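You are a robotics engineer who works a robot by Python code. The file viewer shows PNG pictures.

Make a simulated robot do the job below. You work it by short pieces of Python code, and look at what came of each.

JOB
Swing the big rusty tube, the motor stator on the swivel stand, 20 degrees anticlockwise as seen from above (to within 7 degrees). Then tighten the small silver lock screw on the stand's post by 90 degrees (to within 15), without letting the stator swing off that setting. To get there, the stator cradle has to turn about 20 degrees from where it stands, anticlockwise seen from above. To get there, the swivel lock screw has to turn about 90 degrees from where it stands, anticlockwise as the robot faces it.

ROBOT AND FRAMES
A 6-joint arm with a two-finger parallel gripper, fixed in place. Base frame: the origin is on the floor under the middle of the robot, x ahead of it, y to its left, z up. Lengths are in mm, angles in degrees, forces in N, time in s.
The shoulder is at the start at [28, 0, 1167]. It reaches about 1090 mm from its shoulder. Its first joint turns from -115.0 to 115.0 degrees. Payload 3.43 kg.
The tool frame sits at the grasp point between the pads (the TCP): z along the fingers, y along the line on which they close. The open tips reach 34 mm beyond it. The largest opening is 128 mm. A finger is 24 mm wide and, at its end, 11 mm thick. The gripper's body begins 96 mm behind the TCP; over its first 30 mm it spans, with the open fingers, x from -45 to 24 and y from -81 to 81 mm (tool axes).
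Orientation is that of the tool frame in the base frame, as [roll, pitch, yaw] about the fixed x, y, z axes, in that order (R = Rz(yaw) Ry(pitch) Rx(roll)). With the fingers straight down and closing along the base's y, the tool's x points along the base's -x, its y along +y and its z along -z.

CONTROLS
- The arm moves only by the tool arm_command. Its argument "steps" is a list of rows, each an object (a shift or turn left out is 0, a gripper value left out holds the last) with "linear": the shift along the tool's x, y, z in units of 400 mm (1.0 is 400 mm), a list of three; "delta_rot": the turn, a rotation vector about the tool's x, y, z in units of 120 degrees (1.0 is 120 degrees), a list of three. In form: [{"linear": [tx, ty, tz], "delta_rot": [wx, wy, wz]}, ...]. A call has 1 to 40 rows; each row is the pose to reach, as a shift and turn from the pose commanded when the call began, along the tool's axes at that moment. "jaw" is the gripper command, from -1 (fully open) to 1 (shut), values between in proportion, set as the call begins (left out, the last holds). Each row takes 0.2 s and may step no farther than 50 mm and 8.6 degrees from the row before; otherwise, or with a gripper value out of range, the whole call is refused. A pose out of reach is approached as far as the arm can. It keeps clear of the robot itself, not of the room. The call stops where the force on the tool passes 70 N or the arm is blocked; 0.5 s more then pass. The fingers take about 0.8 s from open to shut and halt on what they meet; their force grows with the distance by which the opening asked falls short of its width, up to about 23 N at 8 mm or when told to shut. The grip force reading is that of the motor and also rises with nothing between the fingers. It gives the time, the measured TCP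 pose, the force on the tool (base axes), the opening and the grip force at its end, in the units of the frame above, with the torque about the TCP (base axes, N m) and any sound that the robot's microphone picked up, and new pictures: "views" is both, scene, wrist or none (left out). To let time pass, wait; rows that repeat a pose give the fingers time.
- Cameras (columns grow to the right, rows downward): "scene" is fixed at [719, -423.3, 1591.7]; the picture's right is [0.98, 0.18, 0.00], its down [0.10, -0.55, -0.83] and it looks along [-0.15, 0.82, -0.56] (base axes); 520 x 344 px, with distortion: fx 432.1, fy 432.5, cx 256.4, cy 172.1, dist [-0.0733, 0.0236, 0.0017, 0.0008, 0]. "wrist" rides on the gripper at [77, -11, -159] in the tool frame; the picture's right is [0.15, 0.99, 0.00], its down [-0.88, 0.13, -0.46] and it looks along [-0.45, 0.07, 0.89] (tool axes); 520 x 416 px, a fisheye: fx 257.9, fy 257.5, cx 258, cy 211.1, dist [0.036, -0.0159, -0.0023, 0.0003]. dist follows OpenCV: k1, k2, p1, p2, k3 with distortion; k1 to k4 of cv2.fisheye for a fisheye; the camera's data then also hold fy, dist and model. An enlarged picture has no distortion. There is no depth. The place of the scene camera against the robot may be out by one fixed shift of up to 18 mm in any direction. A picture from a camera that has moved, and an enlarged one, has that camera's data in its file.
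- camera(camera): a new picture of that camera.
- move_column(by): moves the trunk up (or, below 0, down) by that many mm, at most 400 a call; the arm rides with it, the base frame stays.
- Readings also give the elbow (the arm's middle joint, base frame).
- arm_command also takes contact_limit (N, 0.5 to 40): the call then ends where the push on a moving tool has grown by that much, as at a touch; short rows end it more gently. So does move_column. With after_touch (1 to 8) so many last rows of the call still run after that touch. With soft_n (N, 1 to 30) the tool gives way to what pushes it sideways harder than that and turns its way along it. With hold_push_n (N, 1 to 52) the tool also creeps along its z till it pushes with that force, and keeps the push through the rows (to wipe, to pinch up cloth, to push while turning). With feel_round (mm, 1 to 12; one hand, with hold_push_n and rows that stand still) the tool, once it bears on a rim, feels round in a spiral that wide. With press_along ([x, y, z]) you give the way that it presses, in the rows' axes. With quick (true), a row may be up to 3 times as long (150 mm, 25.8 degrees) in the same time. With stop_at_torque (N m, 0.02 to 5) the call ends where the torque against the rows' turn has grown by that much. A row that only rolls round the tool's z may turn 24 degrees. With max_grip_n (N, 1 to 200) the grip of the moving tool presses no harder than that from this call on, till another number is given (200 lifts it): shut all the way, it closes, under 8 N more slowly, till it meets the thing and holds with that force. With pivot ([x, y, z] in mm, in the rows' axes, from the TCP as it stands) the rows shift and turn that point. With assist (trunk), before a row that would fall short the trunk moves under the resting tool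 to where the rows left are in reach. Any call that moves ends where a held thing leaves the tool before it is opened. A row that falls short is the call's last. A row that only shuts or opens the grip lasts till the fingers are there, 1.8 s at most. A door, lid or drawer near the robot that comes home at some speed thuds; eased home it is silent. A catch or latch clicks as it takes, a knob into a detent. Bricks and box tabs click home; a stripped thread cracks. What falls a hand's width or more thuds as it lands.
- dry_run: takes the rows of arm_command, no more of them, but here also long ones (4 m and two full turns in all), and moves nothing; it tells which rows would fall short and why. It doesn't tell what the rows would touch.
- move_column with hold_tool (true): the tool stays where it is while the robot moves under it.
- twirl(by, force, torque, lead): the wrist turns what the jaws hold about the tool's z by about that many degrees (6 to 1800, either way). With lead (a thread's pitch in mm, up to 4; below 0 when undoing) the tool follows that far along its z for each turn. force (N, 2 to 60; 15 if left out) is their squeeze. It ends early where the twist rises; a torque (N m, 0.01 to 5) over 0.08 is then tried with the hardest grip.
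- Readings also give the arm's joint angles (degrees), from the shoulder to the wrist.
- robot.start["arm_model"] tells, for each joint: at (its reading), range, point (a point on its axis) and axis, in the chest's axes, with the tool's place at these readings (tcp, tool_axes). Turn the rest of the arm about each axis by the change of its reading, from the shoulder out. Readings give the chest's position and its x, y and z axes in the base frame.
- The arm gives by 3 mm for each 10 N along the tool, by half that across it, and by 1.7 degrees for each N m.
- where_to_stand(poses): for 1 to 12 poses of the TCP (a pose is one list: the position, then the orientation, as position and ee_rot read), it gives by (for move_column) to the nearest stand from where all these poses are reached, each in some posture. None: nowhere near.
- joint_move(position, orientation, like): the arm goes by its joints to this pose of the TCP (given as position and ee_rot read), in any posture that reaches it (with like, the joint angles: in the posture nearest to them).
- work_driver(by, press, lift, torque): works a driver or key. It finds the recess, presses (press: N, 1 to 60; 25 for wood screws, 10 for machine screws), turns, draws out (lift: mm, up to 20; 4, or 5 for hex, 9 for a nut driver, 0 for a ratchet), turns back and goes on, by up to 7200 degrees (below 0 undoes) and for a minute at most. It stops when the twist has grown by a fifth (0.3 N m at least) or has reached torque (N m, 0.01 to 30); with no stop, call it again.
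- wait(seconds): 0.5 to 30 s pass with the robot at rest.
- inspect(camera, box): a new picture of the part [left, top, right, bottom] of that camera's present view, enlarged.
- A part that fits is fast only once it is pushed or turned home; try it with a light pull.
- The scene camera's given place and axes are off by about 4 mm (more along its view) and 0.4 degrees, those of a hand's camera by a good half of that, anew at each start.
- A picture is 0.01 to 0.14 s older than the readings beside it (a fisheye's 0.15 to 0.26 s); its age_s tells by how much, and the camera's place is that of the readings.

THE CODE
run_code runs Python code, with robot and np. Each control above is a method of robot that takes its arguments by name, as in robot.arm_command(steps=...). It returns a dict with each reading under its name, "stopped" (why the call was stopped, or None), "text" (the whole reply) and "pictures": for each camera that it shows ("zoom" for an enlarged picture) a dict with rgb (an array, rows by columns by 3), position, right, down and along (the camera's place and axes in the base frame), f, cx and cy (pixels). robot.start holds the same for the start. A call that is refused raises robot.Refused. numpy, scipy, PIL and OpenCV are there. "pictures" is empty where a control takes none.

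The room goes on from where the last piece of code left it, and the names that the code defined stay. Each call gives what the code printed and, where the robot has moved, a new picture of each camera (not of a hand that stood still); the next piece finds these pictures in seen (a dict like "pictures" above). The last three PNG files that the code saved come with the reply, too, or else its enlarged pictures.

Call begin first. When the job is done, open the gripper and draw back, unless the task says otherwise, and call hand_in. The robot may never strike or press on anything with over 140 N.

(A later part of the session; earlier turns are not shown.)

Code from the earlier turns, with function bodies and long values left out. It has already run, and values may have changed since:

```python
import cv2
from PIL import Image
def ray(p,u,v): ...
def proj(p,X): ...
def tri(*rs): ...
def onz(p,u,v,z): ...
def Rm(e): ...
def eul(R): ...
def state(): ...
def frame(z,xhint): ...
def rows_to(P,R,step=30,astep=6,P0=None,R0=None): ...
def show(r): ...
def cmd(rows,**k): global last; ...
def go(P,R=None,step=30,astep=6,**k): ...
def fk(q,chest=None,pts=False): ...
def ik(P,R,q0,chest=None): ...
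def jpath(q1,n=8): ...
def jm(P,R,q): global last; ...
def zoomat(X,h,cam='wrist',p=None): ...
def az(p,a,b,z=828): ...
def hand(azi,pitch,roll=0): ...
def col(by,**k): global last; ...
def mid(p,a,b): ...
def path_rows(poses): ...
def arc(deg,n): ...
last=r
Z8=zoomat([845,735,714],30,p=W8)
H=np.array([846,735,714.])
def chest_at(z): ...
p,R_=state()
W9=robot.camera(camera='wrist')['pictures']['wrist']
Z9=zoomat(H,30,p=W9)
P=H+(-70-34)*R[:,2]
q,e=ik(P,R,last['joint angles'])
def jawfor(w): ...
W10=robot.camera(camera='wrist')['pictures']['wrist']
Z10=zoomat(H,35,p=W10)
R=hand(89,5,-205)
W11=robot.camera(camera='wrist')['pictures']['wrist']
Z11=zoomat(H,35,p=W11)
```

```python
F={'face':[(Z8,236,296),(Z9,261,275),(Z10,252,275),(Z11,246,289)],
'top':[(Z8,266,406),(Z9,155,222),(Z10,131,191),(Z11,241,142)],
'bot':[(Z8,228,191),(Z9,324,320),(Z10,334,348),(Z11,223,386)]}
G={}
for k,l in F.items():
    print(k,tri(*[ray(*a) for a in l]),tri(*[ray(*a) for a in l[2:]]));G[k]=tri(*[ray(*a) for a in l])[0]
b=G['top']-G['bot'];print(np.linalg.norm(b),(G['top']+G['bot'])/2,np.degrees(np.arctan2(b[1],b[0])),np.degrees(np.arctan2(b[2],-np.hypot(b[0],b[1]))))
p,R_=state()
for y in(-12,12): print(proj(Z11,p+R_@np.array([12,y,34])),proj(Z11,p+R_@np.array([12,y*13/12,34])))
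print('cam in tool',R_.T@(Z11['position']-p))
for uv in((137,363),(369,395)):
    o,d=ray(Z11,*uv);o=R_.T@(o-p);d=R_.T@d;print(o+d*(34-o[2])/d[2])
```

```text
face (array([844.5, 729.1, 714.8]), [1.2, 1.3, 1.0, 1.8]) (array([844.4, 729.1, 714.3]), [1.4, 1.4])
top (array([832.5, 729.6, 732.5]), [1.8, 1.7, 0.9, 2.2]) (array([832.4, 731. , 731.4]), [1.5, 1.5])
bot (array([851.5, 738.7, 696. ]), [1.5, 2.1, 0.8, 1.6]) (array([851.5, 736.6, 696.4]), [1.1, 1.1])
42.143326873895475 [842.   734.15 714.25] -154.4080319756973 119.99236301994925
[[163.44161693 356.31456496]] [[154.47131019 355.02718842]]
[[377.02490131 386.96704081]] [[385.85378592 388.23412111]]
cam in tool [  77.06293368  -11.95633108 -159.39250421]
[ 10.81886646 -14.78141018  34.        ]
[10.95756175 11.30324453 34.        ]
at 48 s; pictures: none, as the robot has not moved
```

```python
H=np.array([843.0,734,714.5])
Pref,Rref=state()
R=hand(89,5,-205);P=H+(-14-34)*R[:,2]
r=go(P,R,step=6,contact_limit=4)
W12=robot.camera(camera='wrist')['pictures']['wrist']
Z12=zoomat(H,35,p=W12)
p,R_=state();print('H in tool',R_.T@(H-p));print(proj(Z12,[G['face'],G['top'],G['bot']]))
S12=robot.inspect(camera='scene',box=[325,190,385,240])['pictures']['zoom']
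```

```text
clock: 50.8
position: [841.6, 686.1, 718.8]
ee_rot: [101.7, -64.6, 168.4]
wrist_force: [-0.5, -0.3, 0.3]
torque: [-0.03, 0.0, 0.0]
gripper_width: 23.9
finger_force: 0.2
joint angles: [-32.5, 66.4, 0.0, 43.5, -82.7, -56.8, -135.5]
elbow: [490.7, 213.4, 845.7]
joints allow a turn about the tool's z of: [300.0, -30.0]
trunk travel left (down, up): [-229.0, 561.0]
chest position: [152.5, 0.5, 715.0]
chest axes: [[1.0, 0.0, -0.0001], [0.0, 1.0, -0.0001], [0.0001, 0.0001, 1.0]]
H in tool [-0.34124016  0.45938233 48.10958868]
[[276.62663713 291.90204875]
 [274.48702167 115.36101489]
 [242.559507   397.02867419]]
at 51 s; pictures: scene, wrist, 100_zoom.png, 101_zoom.png
```

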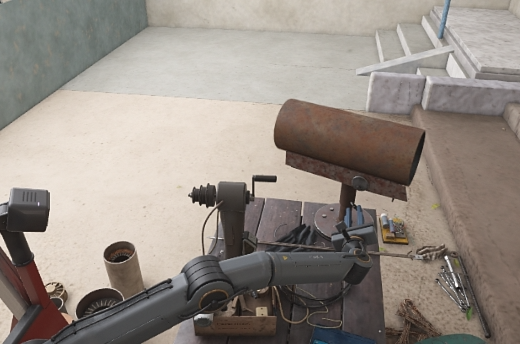

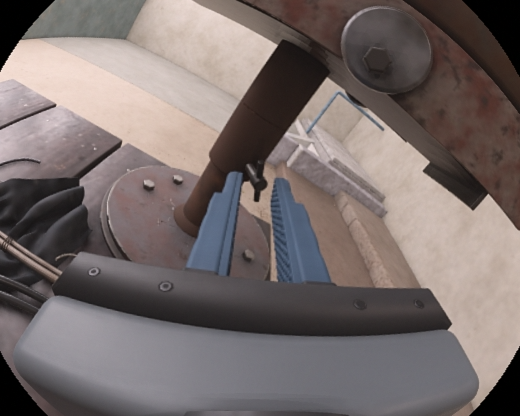

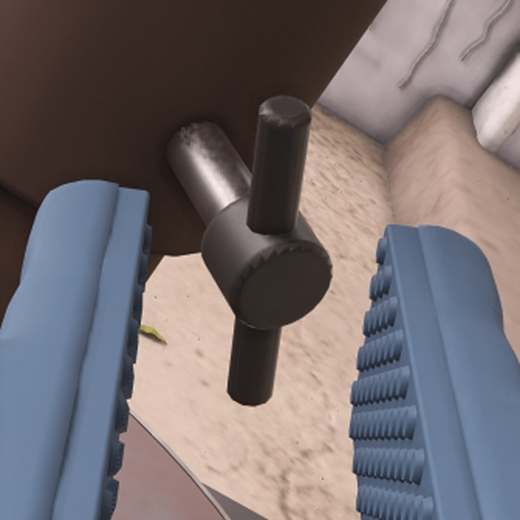

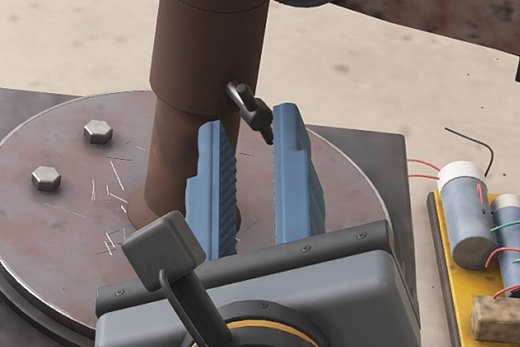

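```python
P12,R12=state()
P=H+(9-34)*R[:,2]
print(robot.dry_run(steps=rows_to(P,R,step=5))['text'])
r=go(P,R,step=3,contact_limit=4)
W13=robot.camera(camera='wrist')['pictures']['wrist']
Z13=zoomat(H,35,p=W13)
p,R_=state();print('H in tool',R_.T@(H-p))
S13=robot.inspect(camera='scene',box=[325,190,385,240])['pictures']['zoom']
```

```text
every row is in reach
clock: 53.0
position: [843.5, 708.2, 717.7]
ee_rot: [102.6, -64.5, 167.5]
wrist_force: [-0.7, 0.0, -0.3]
torque: [0.02, 0.02, 0.02]
gripper_width: 23.9
finger_force: 0.1
joint angles: [-33.8, 70.1, 0.0, 36.1, -85.3, -55.1, -131.0]
elbow: [498.2, 227.8, 818.2]
joints allow a turn about the tool's z of: [300.0, -40.0]
trunk travel left (down, up): [-229.0, 561.0]
chest position: [152.5, 0.5, 715.1]
chest axes: [[1.0, 0.0, -0.0001], [0.0, 1.0, -0.0001], [0.0001, 0.0001, 1.0]]
H in tool [-0.27408466 -1.22214291 25.97231688]
at 53 s; pictures: scene, wrist, 106_zoom.png, 107_zoom.png
```

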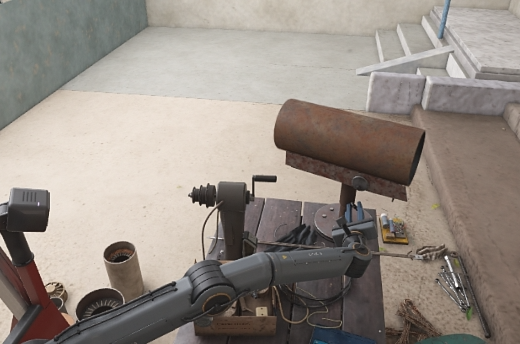

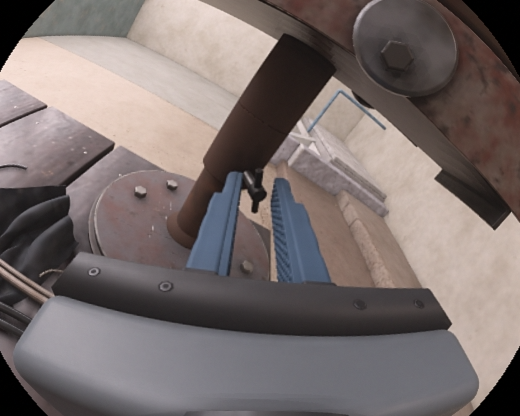

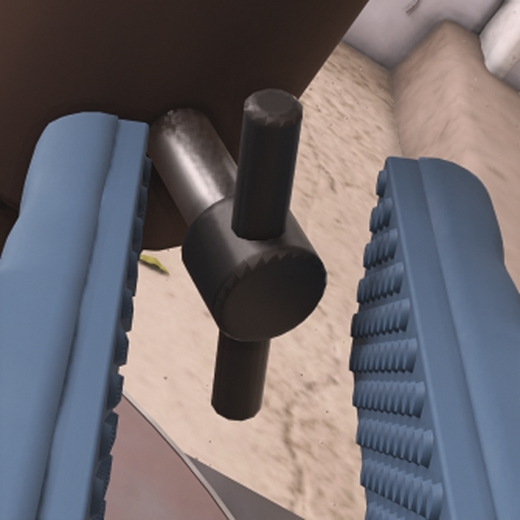

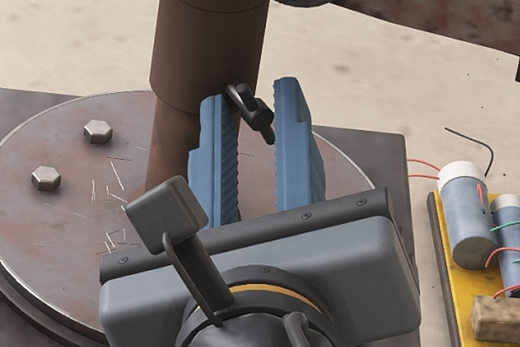

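```python
def roll(deg,step=2,shift=(0,0,0),hold=3,**k):
    n=max(1,int(np.ceil(abs(deg)/step)))
    rows=[{'linear':list(np.array(shift,float)*i/n/400),'delta_rot':[0,0,deg*i/n/120]} for i in range(1,n+1)]
    rows+= [rows[-1]]*hold
    return cmd(rows,**k)
def look(h=35):
    W=robot.camera(camera='wrist')['pictures']['wrist']
    return zoomat(H,h,p=W)
def ft(s=1.0):
    global last
    r=robot.wait(seconds=s);last=r;p,R_=state()
    print('F',r['wrist_force'],'T',r['torque'],'Ttool',(R_.T@np.array(r['torque'])).round(3),'w',r['gripper_width'],r['finger_force'],'H in tool',(R_.T@(H-p)).round(1),'J7',r['joint angles'][6])
ft()
r=roll(-36,step=2,shift=(0,-0.8,1.5),stop_at_torque=0.3)
ft()
Z14=look()
```

```text
F [0.1, 0.4, 0.5] T [-0.03, -0.03, -0.01] Ttool [ 0.001 -0.032 -0.029] w 23.9 0.0 H in tool [-0.4 -1.1 26. ] J7 -131.0
clock: 58.8
position: [840.9, 709.6, 718.2]
ee_rot: [96.1, -28.7, 176.1]
wrist_force: [0.9, -0.6, 0.8]
mean force: [0.65, 0.24, 0.31]
torque: [0.07, 0.01, -0.03]
gripper_width: 24.5
finger_force: 1.2
joint angles: [-33.9, 70.0, 0.0, 36.2, -85.1, -55.0, -167.3]
elbow: [490.6, 228.4, 820.5]
joints allow a turn about the tool's z of: [340.0, 0.0]
trunk travel left (down, up): [-229.0, 561.0]
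chest position: [152.5, 0.5, 715.1]
chest axes: [[1.0, 0.0, -0.0001], [0.0, 1.0, -0.0001], [0.0001, 0.0001, 1.0]]
F [1.2, 0.3, 2.4] T [0.03, 0.04, -0.06] Ttool [-0.053 -0.035  0.046] w 24.6 1.3 H in tool [-2.3 -0.3 24.8] J7 -167.4
at 60 s; pictures: scene, wrist, 113_zoom.png
```

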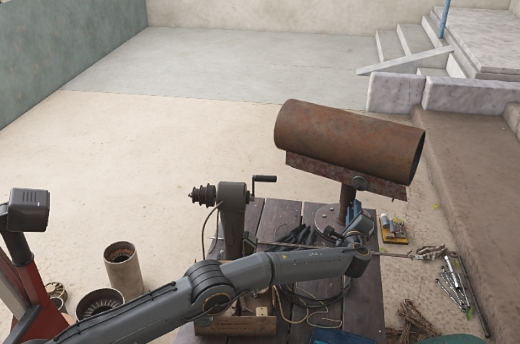

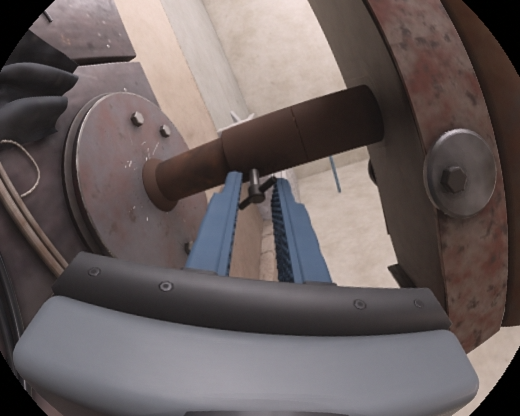

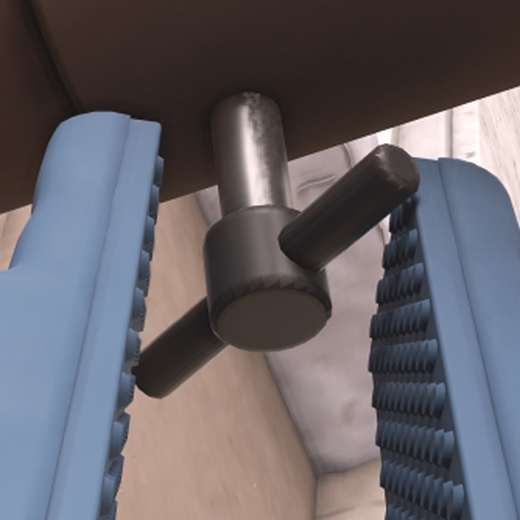

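```python
AZ=119.0
def axes(a=None):
    a=np.radians(AZ if a is None else a);inw=np.array([np.cos(a),np.sin(a),0]);return inw,np.array([inw[1],-inw[0],0]),np.array([0,0,1.])
def barang(Z,a,b):
    inw,rt,up=axes();P=[]
    for uv in(a,b):
        o,d=ray(Z,*uv);P.append(o+d*((H-o)@inw)/(d@inw))
    v=P[0]-P[1];return round(float(np.degrees(np.arctan2(v@up,v@rt))),1),round(float(np.linalg.norm(v)),1),((P[0]+P[1])/2).round(1)
print(barang(Z10,(131,191),(334,348)),barang(Z11,(241,142),(223,386)),barang(Z12,(285,110),(250,391)),barang(Z13,(273,107),(236,404)))
print(barang(Z14,(398,168),(150,378)))
r=cmd([{'linear':[0,0,0]}]*6,jaw=jawfor(20))
ft()
Z15=look()
```

```text
(120.0, 42.6, array([842. , 733.4, 715.3])) (122.2, 43.1, array([842.2, 733.6, 712.4])) (120.5, 42.8, array([842.4, 733.7, 715.6])) (120.4, 42.7, array([842.2, 733.6, 714.4]))
(121.4, 43.5, array([844.5, 734.8, 713.8]))
clock: 61.3
position: [842.2, 710.9, 718.9]
ee_rot: [96.2, -28.8, 176.3]
wrist_force: [-0.1, -0.2, 0.1]
mean force: [1.19, -0.11, 1.92]
torque: [-0.07, 0.0, 0.03]
gripper_width: 20.3
finger_force: 1.2
joint angles: [-33.9, 70.5, 0.0, 35.3, -85.6, -55.2, -166.5]
elbow: [494.7, 230.4, 819.2]
joints allow a turn about the tool's z of: [340.0, 0.0]
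trunk travel left (down, up): [-229.0, 561.0]
chest position: [152.4, 0.5, 715.1]
chest axes: [[1.0, 0.0002, -0.0001], [-0.0002, 1.0, -0.0001], [0.0001, 0.0001, 1.0]]
F [0.5, 1.3, 1.3] T [0.0, 0.02, 0.01] Ttool [0.006 0.01  0.019] w 20.2 0.8 H in tool [-1.1 -1.5 23.6] J7 -166.6
at 62 s; pictures: scene, wrist, 118_zoom.png
```

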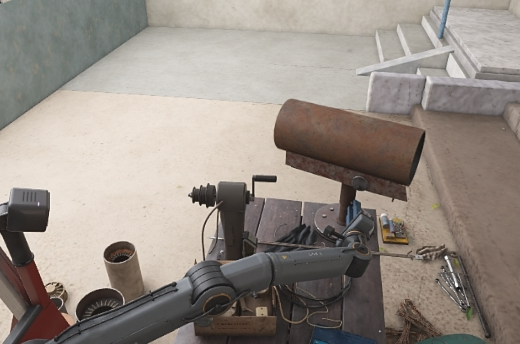

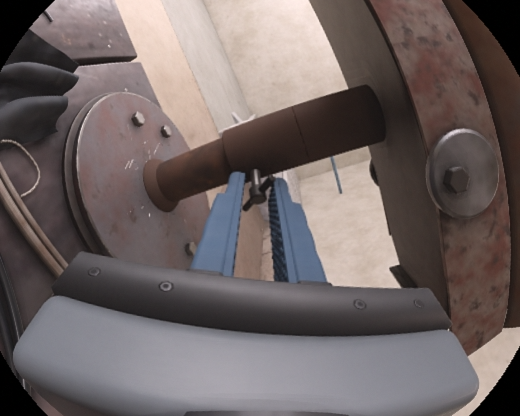

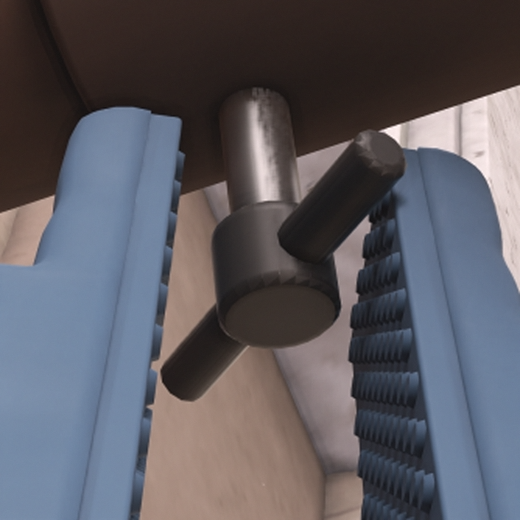

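```python
print(barang(Z15,(380,153),(180,382)))
r=cmd([{'linear':[0,0,0]}]*4,jaw=jawfor(24))
r=roll(50,step=4,shift=(0,0,-1),hold=1,stop_at_torque=0.2)
ft()
Z16=look()
r=roll(28,step=1.5,hold=1,stop_at_torque=0.15)
ft()
Z17=look()
```

```text
(130.0, 43.5, array([844.9, 735. , 714.5]))
clock: 63.3
position: [842.2, 708.9, 717.5]
ee_rot: [96.3, -28.8, 176.3]
wrist_force: [0.0, 0.6, 0.6]
mean force: [0.12, 0.08, 0.29]
torque: [0.0, 0.01, 0.0]
gripper_width: 24.4
finger_force: 0.0
joint angles: [-33.9, 70.4, 0.0, 35.5, -85.6, -55.3, -166.7]
elbow: [495.2, 228.3, 817.3]
joints allow a turn about the tool's z of: [340.0, 0.0]
trunk travel left (down, up): [-229.0, 561.0]
chest position: [152.5, 0.5, 715.1]
chest axes: [[1.0, 0.0, -0.0001], [0.0, 1.0, -0.0001], [0.0001, 0.0001, 1.0]]
clock: 66.4
position: [841.8, 708.6, 717.9]
ee_rot: [115.9, -77.8, 153.9]
wrist_force: [0.4, -0.7, 0.1]
torque: [-0.02, 0.0, 0.0]
gripper_width: 24.4
finger_force: 0.0
joint angles: [-33.9, 70.3, 0.0, 35.9, -85.2, -55.4, -117.0]
elbow: [493.7, 227.7, 817.4]
joints allow a turn about the tool's z of: [290.0, -50.0]
trunk travel left (down, up): [-229.0, 561.0]
chest position: [152.5, 0.5, 715.1]
chest axes: [[1.0, 0.0, -0.0001], [0.0, 1.0, -0.0001], [0.0001, 0.0001, 1.0]]
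F [0.3, 0.7, -0.4] T [-0.01, 0.0, 0.01] Ttool [ 0.012 -0.008 -0.001] w 24.4 0.1 H in tool [-1.2  0.7 25.6] J7 -117.1
clock: 72.3
position: [842.5, 708.5, 717.5]
ee_rot: [-107.4, -72.5, 15.6]
wrist_force: [4.3, 0.2, 1.4]
torque: [0.03, -0.06, -0.08]
gripper_width: 24.7
finger_force: 1.3
joint angles: [-33.9, 70.1, 0.0, 36.4, -84.7, -55.0, -89.7]
elbow: [494.3, 227.2, 819.5]
joints allow a turn about the tool's z of: [260.0, -80.0]
trunk travel left (down, up): [-229.0, 561.0]
chest position: [152.5, 0.5, 715.0]
chest axes: [[1.0, 0.0001, -0.0001], [-0.0001, 1.0, -0.0001], [0.0001, 0.0001, 1.0]]
F [2.9, -0.3, 1.4] T [0.03, -0.06, -0.11] Ttool [-0.101  0.063 -0.049] w 24.7 2.1 H in tool [-0.7  0.2 25.7] J7 -89.7
at 73 s; pictures: scene, wrist, 124_zoom.png, 128_zoom.png
```

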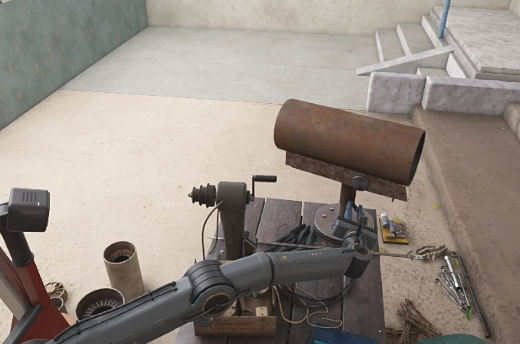

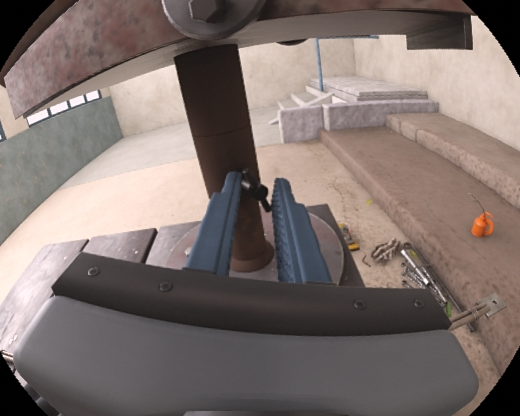

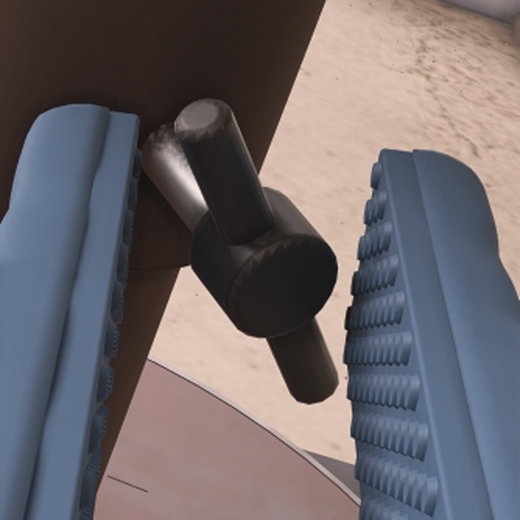

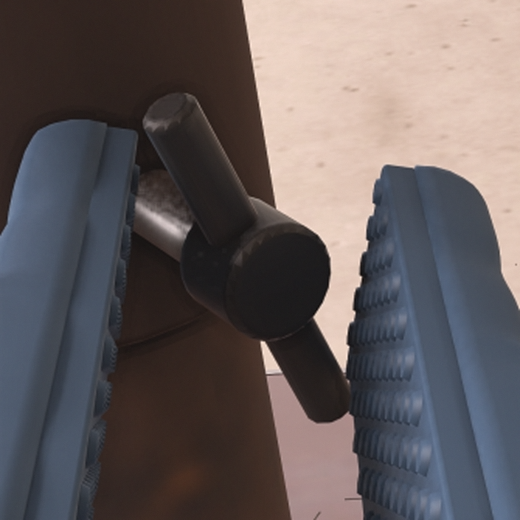

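```python
print(barang(Z16,(202,118),(314,386)),barang(Z17,(171,112),(328,403)))
```

```text
(130.0, 43.1, array([842.5, 733.7, 715.1])) (107.5, 42.1, array([842. , 733.4, 714.9]))
at 73 s; pictures: none, as the robot has not moved
```

```python
r=roll(-50,step=5,shift=(0,0,0),hold=0,stop_at_torque=0.2)
r=roll(-26,step=2,shift=(0,0,1),hold=1,stop_at_torque=0.2)
r=cmd([{'linear':[0,0,0]}]*5,jaw=jawfor(20))
ft()
Z18=look()
r=cmd([{'linear':[0,0,0]}]*4,jaw=jawfor(27))
r=roll(15,step=5,hold=0)
r=cmd([{'linear':[0,0,-i*4/400]} for i in range(1,7)],contact_limit=5)
r=go(P12,R12,step=4,astep=5)
ft()
Z19=look()
```

```text
clock: 75.8
position: [841.6, 709.4, 716.9]
ee_rot: [99.1, -56.5, 171.3]
wrist_force: [-0.2, 0.2, 0.2]
torque: [-0.02, -0.02, -0.02]
gripper_width: 24.7
finger_force: 0.1
joint angles: [-33.9, 70.0, 0.0, 36.7, -84.5, -55.4, -139.9]
elbow: [495.8, 226.6, 821.4]
joints allow a turn about the tool's z of: [310.0, -30.0]
trunk travel left (down, up): [-229.0, 561.0]
chest position: [152.5, 0.5, 715.0]
chest axes: [[1.0, 0.0, -0.0001], [0.0, 1.0, -0.0002], [0.0001, 0.0002, 1.0]]
clock: 78.7
position: [842.0, 708.1, 717.4]
ee_rot: [96.2, -30.6, 175.8]
wrist_force: [4.6, -0.4, 0.5]
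torque: [0.01, 0.04, -0.05]
gripper_width: 24.8
finger_force: 1.2
joint angles: [-33.9, 70.1, 0.0, 36.2, -85.1, -55.2, -165.4]
elbow: [492.6, 227.2, 820.2]
joints allow a turn about the tool's z of: [330.0, 0.0]
trunk travel left (down, up): [-229.0, 561.0]
chest position: [152.6, 0.4, 715.0]
chest axes: [[1.0, -0.0003, -0.0002], [0.0003, 1.0, -0.0001], [0.0002, 0.0001, 1.0]]
clock: 80.2
position: [841.1, 710.1, 718.6]
ee_rot: [95.8, -30.7, 176.4]
wrist_force: [-0.2, 1.0, 2.1]
mean force: [1.87, -0.72, 1.07]
torque: [0.0, 0.02, -0.06]
gripper_width: 20.2
finger_force: 1.0
joint angles: [-33.9, 70.5, 0.0, 35.6, -84.9, -55.4, -165.3]
elbow: [495.4, 229.8, 819.7]
joints allow a turn about the tool's z of: [330.0, 0.0]
trunk travel left (down, up): [-229.0, 561.0]
chest position: [152.5, 0.5, 715.1]
chest axes: [[1.0, 0.0002, -0.0001], [-0.0002, 1.0, -0.0001], [0.0001, 0.0001, 1.0]]
F [1.2, 0.2, 0.8] T [0.05, 0.03, -0.04] Ttool [-0.062 -0.006  0.034] w 19.9 0.6 H in tool [-2.1 -0.7 24.4] J7 -165.3
clock: 82.6
position: [841.3, 710.8, 718.2]
ee_rot: [96.1, -30.7, 176.1]
wrist_force: [1.0, 0.0, -1.0]
mean force: [0.26, 0.21, 0.46]
torque: [0.02, -0.01, -0.03]
gripper_width: 27.1
finger_force: 0.1
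joint angles: [-33.9, 70.5, 0.0, 35.5, -85.2, -55.3, -165.0]
elbow: [495.4, 229.8, 819.7]
joints allow a turn about the tool's z of: [330.0, 0.0]
trunk travel left (down, up): [-229.0, 561.0]
chest position: [152.5, 0.5, 715.1]
chest axes: [[1.0, 0.0001, -0.0001], [-0.0001, 1.0, -0.0001], [0.0001, 0.0001, 1.0]]
clock: 83.6
position: [841.1, 711.0, 718.6]
ee_rot: [97.5, -45.3, 173.9]
wrist_force: [-0.1, 1.7, 0.2]
torque: [-0.04, -0.03, 0.0]
gripper_width: 27.1
finger_force: 0.1
joint angles: [-33.9, 70.4, 0.0, 35.6, -85.1, -55.3, -150.3]
elbow: [494.4, 229.3, 817.2]
joints allow a turn about the tool's z of: [320.0, -20.0]
trunk travel left (down, up): [-229.0, 561.0]
chest position: [152.4, 0.5, 715.1]
chest axes: [[1.0, 0.0, -0.0001], [0.0, 1.0, -0.0001], [0.0001, 0.0001, 1.0]]
clock: 85.3
position: [841.9, 686.3, 719.1]
ee_rot: [97.3, -45.6, 174.1]
wrist_force: [-0.4, 0.2, -0.1]
torque: [0.01, -0.03, -0.04]
gripper_width: 27.1
finger_force: 0.0
joint angles: [-32.5, 66.6, 0.0, 43.1, -83.1, -57.0, -154.5]
elbow: [491.4, 216.2, 845.4]
joints allow a turn about the tool's z of: [320.0, -10.0]
trunk travel left (down, up): [-229.0, 561.0]
chest position: [152.5, 0.5, 715.1]
chest axes: [[1.0, 0.0, -0.0001], [0.0, 1.0, -0.0001], [0.0001, 0.0001, 1.0]]
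clock: 86.5
position: [839.3, 686.5, 719.4]
ee_rot: [101.7, -64.9, 168.0]
wrist_force: [0.0, -0.9, 0.0]
torque: [0.01, 0.01, 0.01]
gripper_width: 27.1
finger_force: 0.1
joint angles: [-32.7, 65.8, 0.0, 44.6, -82.1, -56.5, -136.0]
elbow: [490.4, 216.4, 852.5]
joints allow a turn about the tool's z of: [300.0, -30.0]
trunk travel left (down, up): [-229.0, 561.0]
chest position: [152.5, 0.5, 715.0]
chest axes: [[1.0, 0.0, -0.0001], [0.0, 1.0, -0.0001], [0.0001, 0.0001, 1.0]]
F [-0.9, 0.2, 0.1] T [-0.01, -0.03, 0.01] Ttool [ 0.011 -0.005 -0.031] w 27.1 0.1 H in tool [-1.6  1.9 47.8] J7 -136.1
at 88 s; pictures: scene, wrist, 135_zoom.png, 142_zoom.png
```

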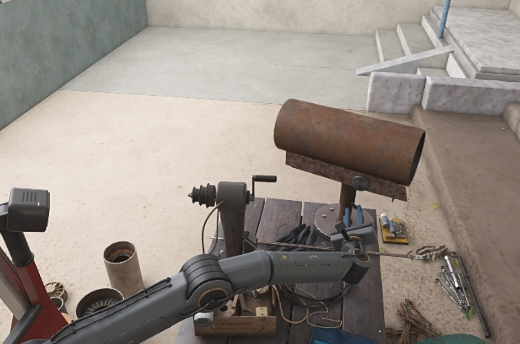

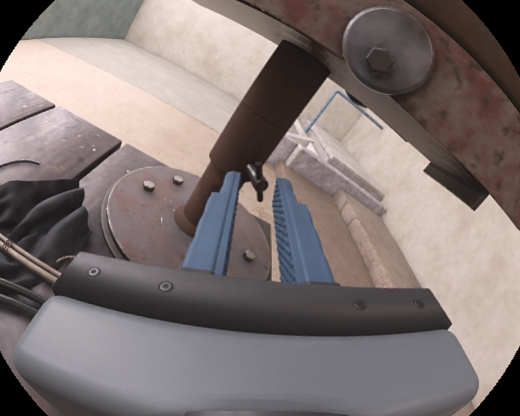

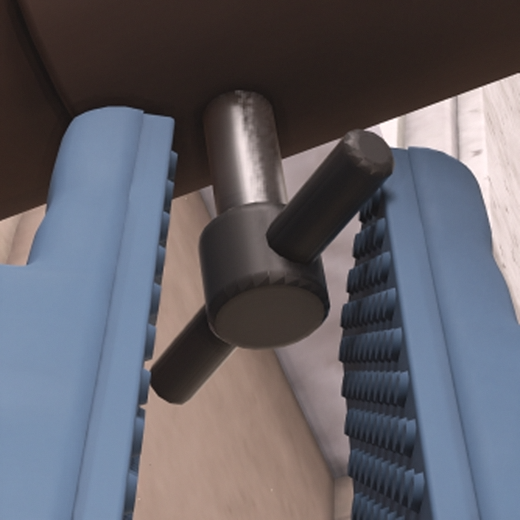

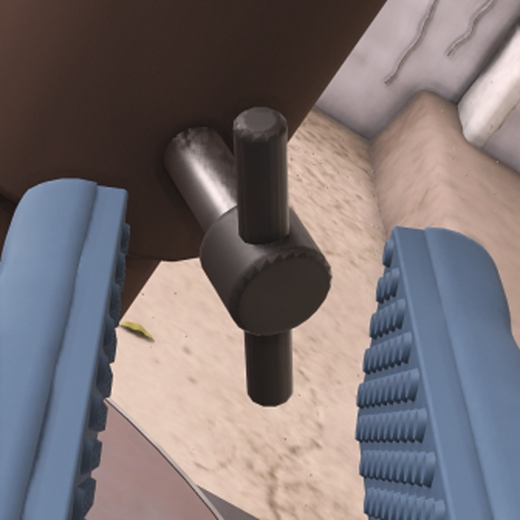

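```python
print(barang(Z19,(260,121),(270,392)))
R=hand(89,5,-205);P=H+(-28-34)*R[:,2]
r=go(P,R,step=6,jaw=jawfor(24))
R=hand(89,5,-130);r=go(P,R,astep=7)
R=hand(89,5,-58);r=go(P,R,astep=5,contact_limit=6)
P=H+(-12-34)*R[:,2]
r=go(P,R,step=4,contact_limit=4)
ft()
Z20=look()
```

```text
(128.1, 43.6, array([843.1, 734. , 714.4]))
clock: 88.7
position: [843.3, 672.2, 719.1]
ee_rot: [101.4, -64.4, 168.9]
wrist_force: [-0.5, 0.0, -0.2]
torque: [-0.05, -0.01, -0.02]
gripper_width: 24.0
finger_force: 0.0
joint angles: [-31.6, 65.0, 0.0, 46.4, -82.2, -58.1, -137.4]
elbow: [493.6, 204.6, 855.7]
joints allow a turn about the tool's z of: [310.0, -30.0]
trunk travel left (down, up): [-229.0, 561.0]
chest position: [152.5, 0.5, 715.1]
chest axes: [[1.0, 0.0, -0.0001], [0.0, 1.0, -0.0001], [0.0001, 0.0001, 1.0]]
clock: 91.5
position: [841.6, 672.3, 720.8]
ee_rot: [-96.8, -39.8, 3.2]
wrist_force: [0.7, 0.6, -0.4]
torque: [0.02, 0.0, 0.0]
gripper_width: 24.0
finger_force: 0.0
joint angles: [-31.7, 64.5, 0.0, 47.0, -82.3, -57.7, -62.1]
elbow: [489.7, 208.2, 860.5]
joints allow a turn about the tool's z of: [230.0, -110.0]
trunk travel left (down, up): [-229.0, 561.0]
chest position: [152.5, 0.5, 715.0]
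chest axes: [[1.0, 0.0, -0.0001], [0.0, 1.0, -0.0001], [0.0001, 0.0001, 1.0]]
clock: 95.0
position: [843.2, 672.5, 719.8]
ee_rot: [-96.0, 31.7, -4.4]
wrist_force: [-0.5, 0.8, 0.2]
torque: [0.0, 0.04, 0.0]
gripper_width: 24.0
finger_force: 0.1
joint angles: [-31.7, 64.7, 0.0, 46.7, -82.2, -57.8, 9.7]
elbow: [493.5, 209.7, 856.6]
joints allow a turn about the tool's z of: [160.0, -180.0]
trunk travel left (down, up): [-229.0, 561.0]
chest position: [152.5, 0.5, 715.1]
chest axes: [[1.0, 0.0, -0.0001], [0.0, 1.0, -0.0001], [0.0001, 0.0001, 1.0]]
clock: 96.2
position: [840.0, 687.6, 719.2]
ee_rot: [-96.2, 32.1, -3.8]
wrist_force: [0.6, -0.3, -0.7]
torque: [0.02, -0.01, 0.0]
gripper_width: 24.0
finger_force: 0.1
joint angles: [-32.5, 67.1, 0.0, 42.1, -83.7, -57.2, 12.7]
elbow: [494.4, 219.4, 838.9]
joints allow a turn about the tool's z of: [160.0, -180.0]
trunk travel left (down, up): [-229.0, 561.0]
chest position: [152.5, 0.5, 715.0]
chest axes: [[1.0, 0.0, -0.0001], [0.0, 1.0, -0.0002], [0.0001, 0.0002, 1.0]]
F [0.6, -0.8, 0.6] T [-0.01, 0.01, 0.03] Ttool [-0.025 -0.021  0.007] w 24.0 0.2 H in tool [ 2.4 -1.  46.9] J7 12.6
at 97 s; pictures: scene, wrist, 150_zoom.png
```

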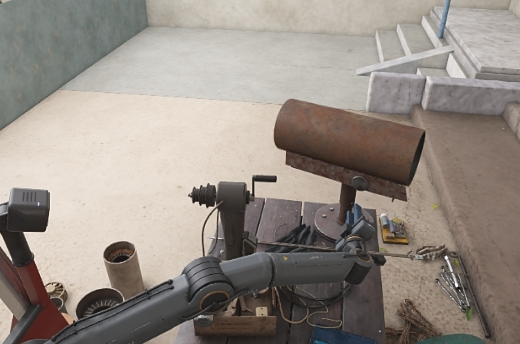

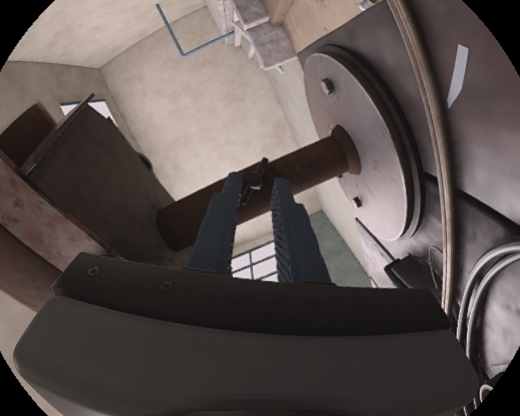

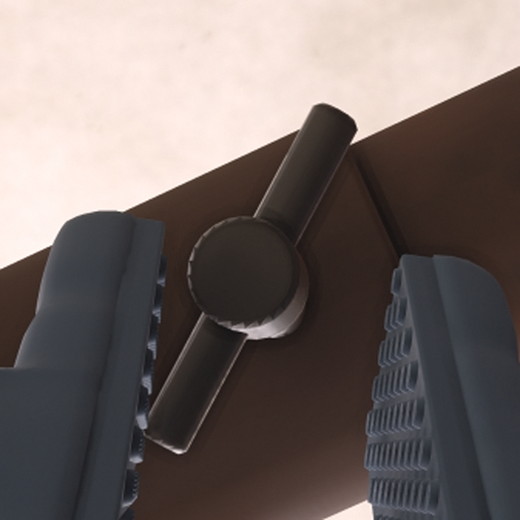

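```python
print(barang(Z20,(166,439),(335,120)))
Hm=barang(Z20,(166,439),(335,120))[2]
p,R_=state();h=R_.T@(Hm-p)+np.array([1.0,1.7,0]);print('hub in tool, corrected',h)
dx,dy=h[0],h[1]
rows=[{'linear':[dx/400,dy/400,0]}]*2
r=cmd(rows)
dz=h[2]-24
r=cmd([{'linear':[0,0,dz*i/8/400]} for i in range(1,9)],contact_limit=4)
ft()
Z21=look()
```

```text
(128.5, 42.4, array([842.8, 733.9, 716.3]))
hub in tool, corrected [ 2.29717604 -0.73659495 46.59270693]
clock: 97.8
position: [843.2, 686.6, 716.9]
ee_rot: [-96.2, 32.1, -3.8]
wrist_force: [-0.7, 0.7, 0.3]
torque: [0.01, -0.02, 0.02]
gripper_width: 24.0
finger_force: 0.0
joint angles: [-32.5, 67.7, 0.0, 41.1, -84.0, -57.2, 13.2]
elbow: [495.2, 216.1, 836.5]
joints allow a turn about the tool's z of: [160.0, -180.0]
trunk travel left (down, up): [-229.0, 561.0]
chest position: [152.5, 0.5, 715.0]
chest axes: [[1.0, 0.0, -0.0001], [0.0, 1.0, -0.0001], [0.0001, 0.0001, 1.0]]
clock: 99.9
position: [843.9, 709.6, 715.9]
ee_rot: [-96.1, 32.1, -3.8]
wrist_force: [-0.3, 0.2, -0.3]
torque: [0.04, -0.01, -0.02]
gripper_width: 24.0
finger_force: 0.0
joint angles: [-33.7, 71.4, 0.0, 34.0, -85.8, -55.7, 17.1]
elbow: [497.2, 227.9, 811.8]
joints allow a turn about the tool's z of: [150.0, -190.0]
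trunk travel left (down, up): [-229.0, 561.0]
chest position: [152.5, 0.5, 715.1]
chest axes: [[1.0, 0.0, -0.0001], [0.0, 1.0, -0.0001], [0.0001, 0.0001, 1.0]]
F [0.8, 0.3, -0.7] T [-0.02, 0.01, 0.01] Ttool [-0.023  0.002  0.009] w 24.0 0.0 H in tool [-1.5 -1.1 25. ] J7 17.2
at 101 s; pictures: scene, wrist, 156_zoom.png
```

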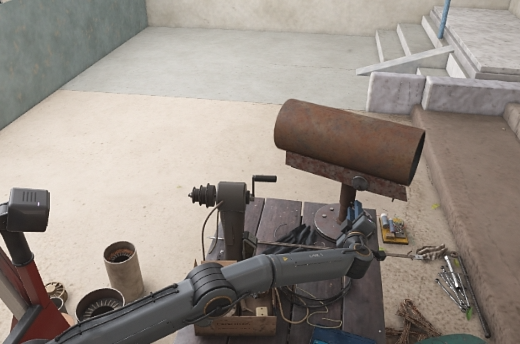

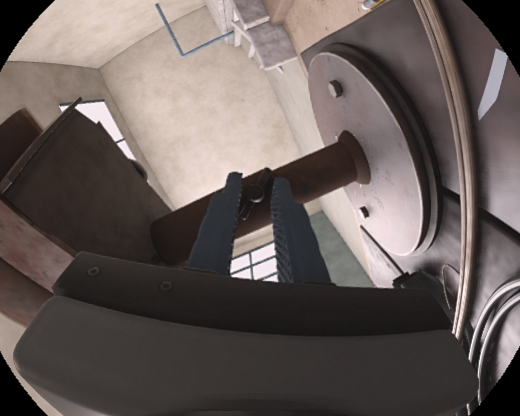

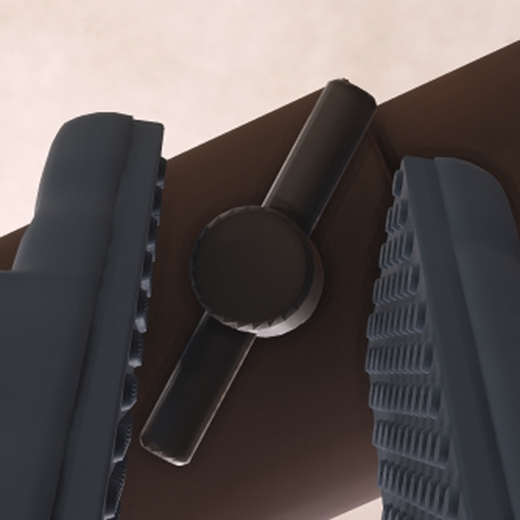

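```python
r=roll(-45,step=2,shift=(0,0,1.5),hold=1,stop_at_torque=0.25)
ft()
Z22=look()
```

```text
clock: 105.9
position: [844.3, 711.8, 716.4]
ee_rot: [-94.9, -12.7, 0.4]
wrist_force: [0.4, -0.2, 1.3]
torque: [0.04, 0.05, -0.03]
gripper_width: 24.7
finger_force: 0.7
joint angles: [-33.9, 71.7, 0.0, 33.7, -85.2, -55.5, -28.1]
elbow: [495.7, 230.5, 809.9]
joints allow a turn about the tool's z of: [200.0, -140.0]
trunk travel left (down, up): [-229.0, 561.0]
chest position: [152.4, 0.5, 715.0]
chest axes: [[1.0, 0.0, -0.0001], [0.0, 1.0, -0.0001], [0.0001, 0.0001, 1.0]]
F [0.4, -0.3, 2.0] T [0.0, 0.04, -0.02] Ttool [-0.004  0.016  0.042] w 24.2 0.6 H in tool [-1.6 -0.2 22.2] J7 -28.0
at 107 s; pictures: scene, wrist, 161_zoom.png
```

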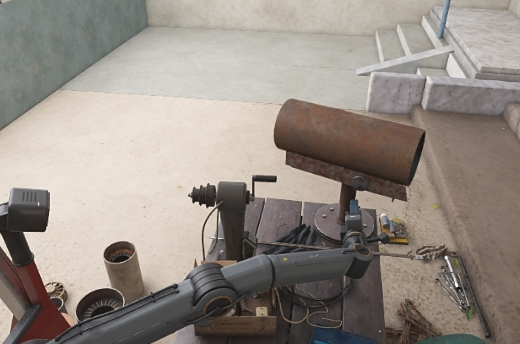

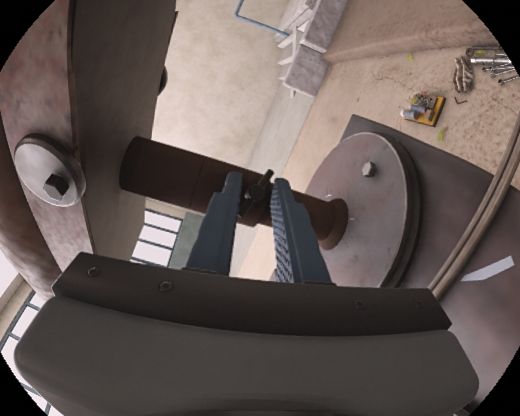

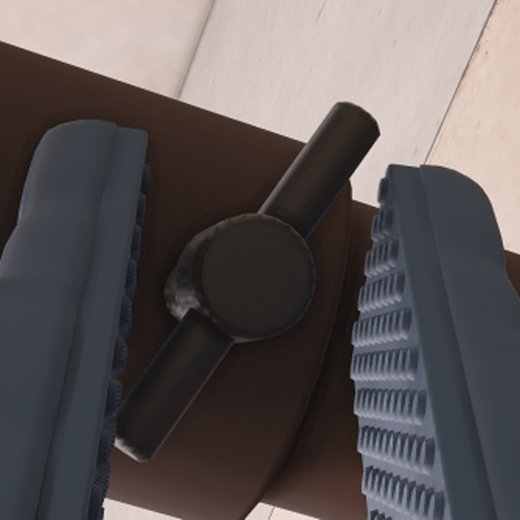

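```python
a=barang(Z22,(130,447),(359,119));print(a)
cur=a[0]%360
r=roll(-(210.4-cur),step=2,hold=1,stop_at_torque=0.25)
ft()
Z23=look()
```

```text
(161.0, 42.8, array([841.4, 733.1, 715.6]))
clock: 112.2
position: [842.6, 711.6, 716.7]
ee_rot: [-100.1, -61.5, 8.8]
wrist_force: [-0.8, 2.0, 3.8]
torque: [0.02, 0.05, -0.01]
gripper_width: 24.9
finger_force: 0.6
joint angles: [-33.8, 71.8, 0.0, 33.3, -85.5, -55.9, -77.0]
elbow: [496.3, 230.1, 805.5]
joints allow a turn about the tool's z of: [250.0, -90.0]
trunk travel left (down, up): [-229.0, 561.0]
chest position: [152.4, 0.5, 715.1]
chest axes: [[1.0, 0.0002, 0.0], [-0.0002, 1.0, -0.0001], [0.0, 0.0001, 1.0]]
F [-2.1, 1.9, 3.0] T [0.08, 0.05, 0.02] Ttool [0.059 0.059 0.048] w 25.1 1.2 H in tool [-0.   0.4 22.6] J7 -77.0
at 113 s; pictures: scene, wrist, 166_zoom.png
```

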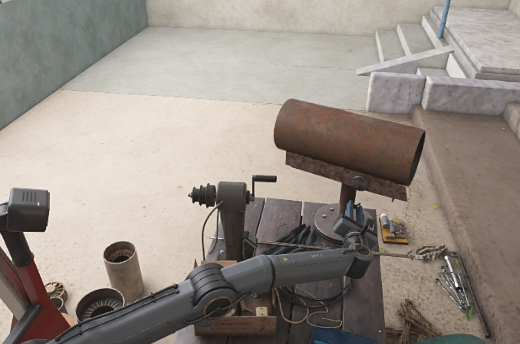

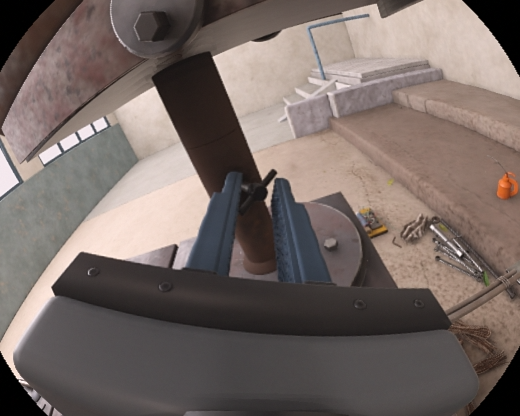

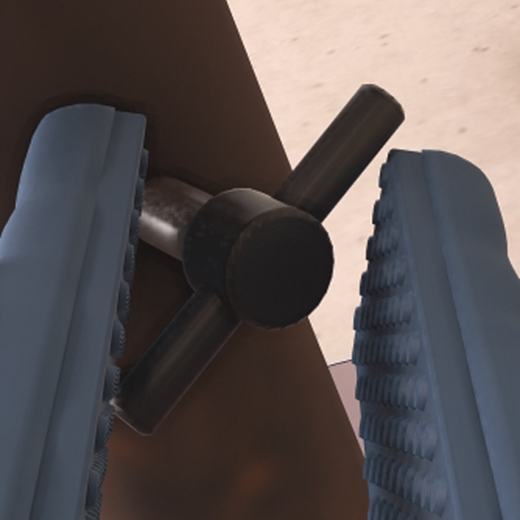

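```python
print(barang(Z23,(128,419),(384,102)))
r=roll(14,step=4,hold=0,jaw=jawfor(28))
r=cmd([{'linear':[0,0,-i*5/400]} for i in range(1,8)],contact_limit=5)
R=hand(89,5,-205);P=H+(-26-34)*R[:,2]
r=go(P,R,astep=6)
r=go(P12,R12,step=3,contact_limit=3,jaw=jawfor(34))
ft()
Z24=look()
```

```text
(-158.0, 43.1, array([842.7, 733.8, 715.3]))
clock: 114.4
position: [844.4, 710.8, 717.1]
ee_rot: [-97.9, -48.2, 5.6]
wrist_force: [0.4, -0.5, 0.4]
torque: [-0.01, 0.01, -0.04]
gripper_width: 27.6
finger_force: 0.0
joint angles: [-33.8, 72.0, 0.0, 32.7, -86.3, -55.7, -62.7]
elbow: [495.1, 229.3, 807.6]
joints allow a turn about the tool's z of: [230.0, -110.0]
trunk travel left (down, up): [-229.0, 561.0]
chest position: [152.5, 0.5, 715.0]
chest axes: [[1.0, -0.0002, -0.0001], [0.0002, 1.0, -0.0001], [0.0001, 0.0001, 1.0]]
clock: 116.3
position: [843.4, 675.3, 718.5]
ee_rot: [-97.7, -48.2, 5.4]
wrist_force: [-0.6, -0.2, -0.8]
torque: [-0.01, -0.01, 0.0]
gripper_width: 27.6
finger_force: 0.1
joint angles: [-31.8, 66.0, 0.0, 44.3, -83.3, -58.1, -69.2]
elbow: [492.0, 210.7, 847.8]
joints allow a turn about the tool's z of: [240.0, -100.0]
trunk travel left (down, up): [-229.0, 561.0]
chest position: [152.5, 0.5, 715.1]
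chest axes: [[1.0, 0.0, -0.0001], [0.0, 1.0, -0.0001], [0.0001, 0.0001, 1.0]]
clock: 119.0
position: [842.8, 674.9, 719.8]
ee_rot: [101.1, -64.5, 168.9]
wrist_force: [0.7, -1.2, -0.7]
torque: [0.01, 0.01, 0.04]
gripper_width: 27.6
finger_force: 0.1
joint angles: [-31.8, 65.2, 0.0, 46.1, -82.0, -57.7, -137.3]
elbow: [495.8, 210.0, 856.6]
joints allow a turn about the tool's z of: [310.0, -30.0]
trunk travel left (down, up): [-229.0, 561.0]
chest position: [152.5, 0.5, 715.0]
chest axes: [[1.0, 0.0, -0.0001], [0.0, 1.0, -0.0001], [0.0001, 0.0001, 1.0]]
clock: 120.3
position: [841.8, 687.5, 718.2]
ee_rot: [101.8, -65.0, 168.5]
wrist_force: [-0.3, -0.2, -0.4]
torque: [-0.02, -0.01, 0.0]
gripper_width: 33.7
finger_force: 0.0
joint angles: [-32.6, 66.8, 0.0, 43.0, -82.8, -56.8, -135.0]
elbow: [494.1, 218.9, 844.0]
joints allow a turn about the tool's z of: [300.0, -30.0]
trunk travel left (down, up): [-229.0, 561.0]
chest position: [152.5, 0.5, 715.0]
chest axes: [[1.0, 0.0, -0.0002], [0.0, 1.0, -0.0002], [0.0002, 0.0002, 1.0]]
F [-1.0, -0.7, -0.4] T [0.02, 0.02, 0.03] Ttool [0.021 0.031 0.018] w 33.7 0.1 H in tool [-0.4  0.5 47.1] J7 -135.2
at 121 s; pictures: scene, wrist, 174_zoom.png
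```

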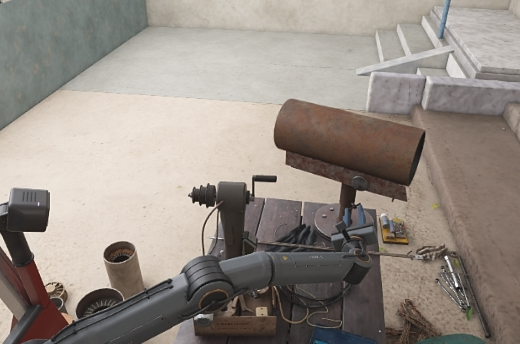

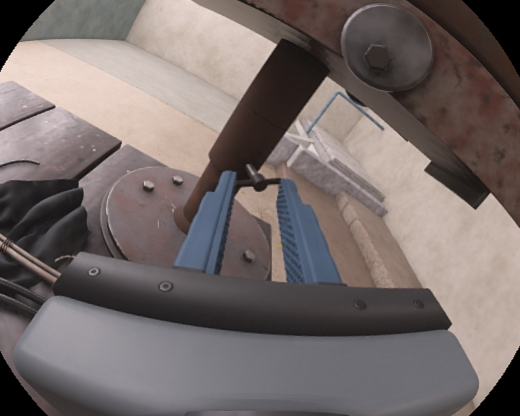

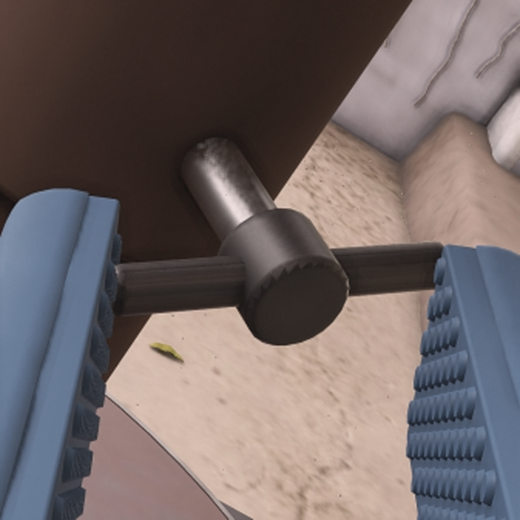

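```python
from scipy import ndimage as ndi
def warp_to(Zs,center,scale=20,size=900,ref=Z12):
    # fronto-parallel plane through the hub that holds the screw axis, facing the reference camera
    inw,rt,up=axes();v=center-ref['position'];v/=np.linalg.norm(v)
    nrm=v-inw*(v@inw);nrm/=np.linalg.norm(nrm);s=np.cross(inw,nrm)
    g=(np.arange(size)-size/2)/scale
    X=center[None,None]+g[None,:,None]*s[None,None]+(-g[:,None,None]*1.6+10)*inw[None,None]
    D=X-Zs['position'];z=D@Zs['along']
    u=Zs['f']*(D@Zs['right'])/z+Zs['cx'];w=Zs['f']*(D@Zs['down'])/z+Zs['cy']
    return cv2.remap(Zs['rgb'],u.astype('f4'),w.astype('f4'),cv2.INTER_CUBIC)
ims=[warp_to(z,H)[:,225:675] for z in(Z12,Z19,Z24)]
out=np.hstack(ims);out=(255*(out/255.)**0.6).astype('u1')
Image.fromarray(out).save('a.png')
S24=robot.inspect(camera='scene',box=[325,190,385,240])['pictures']['zoom']
c=[np.array(Image.fromarray(s['rgb'][60:170,200:320]).resize((600,550),Image.BICUBIC)) for s in(S12,S24)]
Image.fromarray((255*(np.hstack(c)/255.)**0.6).astype('u1')).save('b.png')
for z in(Z12,Z19,Z24):print(z['position'],z['f'])
```

```text
[795.  533.9 798.4] 1870.6
[793.6 533.4 797.9] 1870.6
[798.1 534.1 797.7] 1867.2
at 121 s; pictures: a.png, b.png
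```

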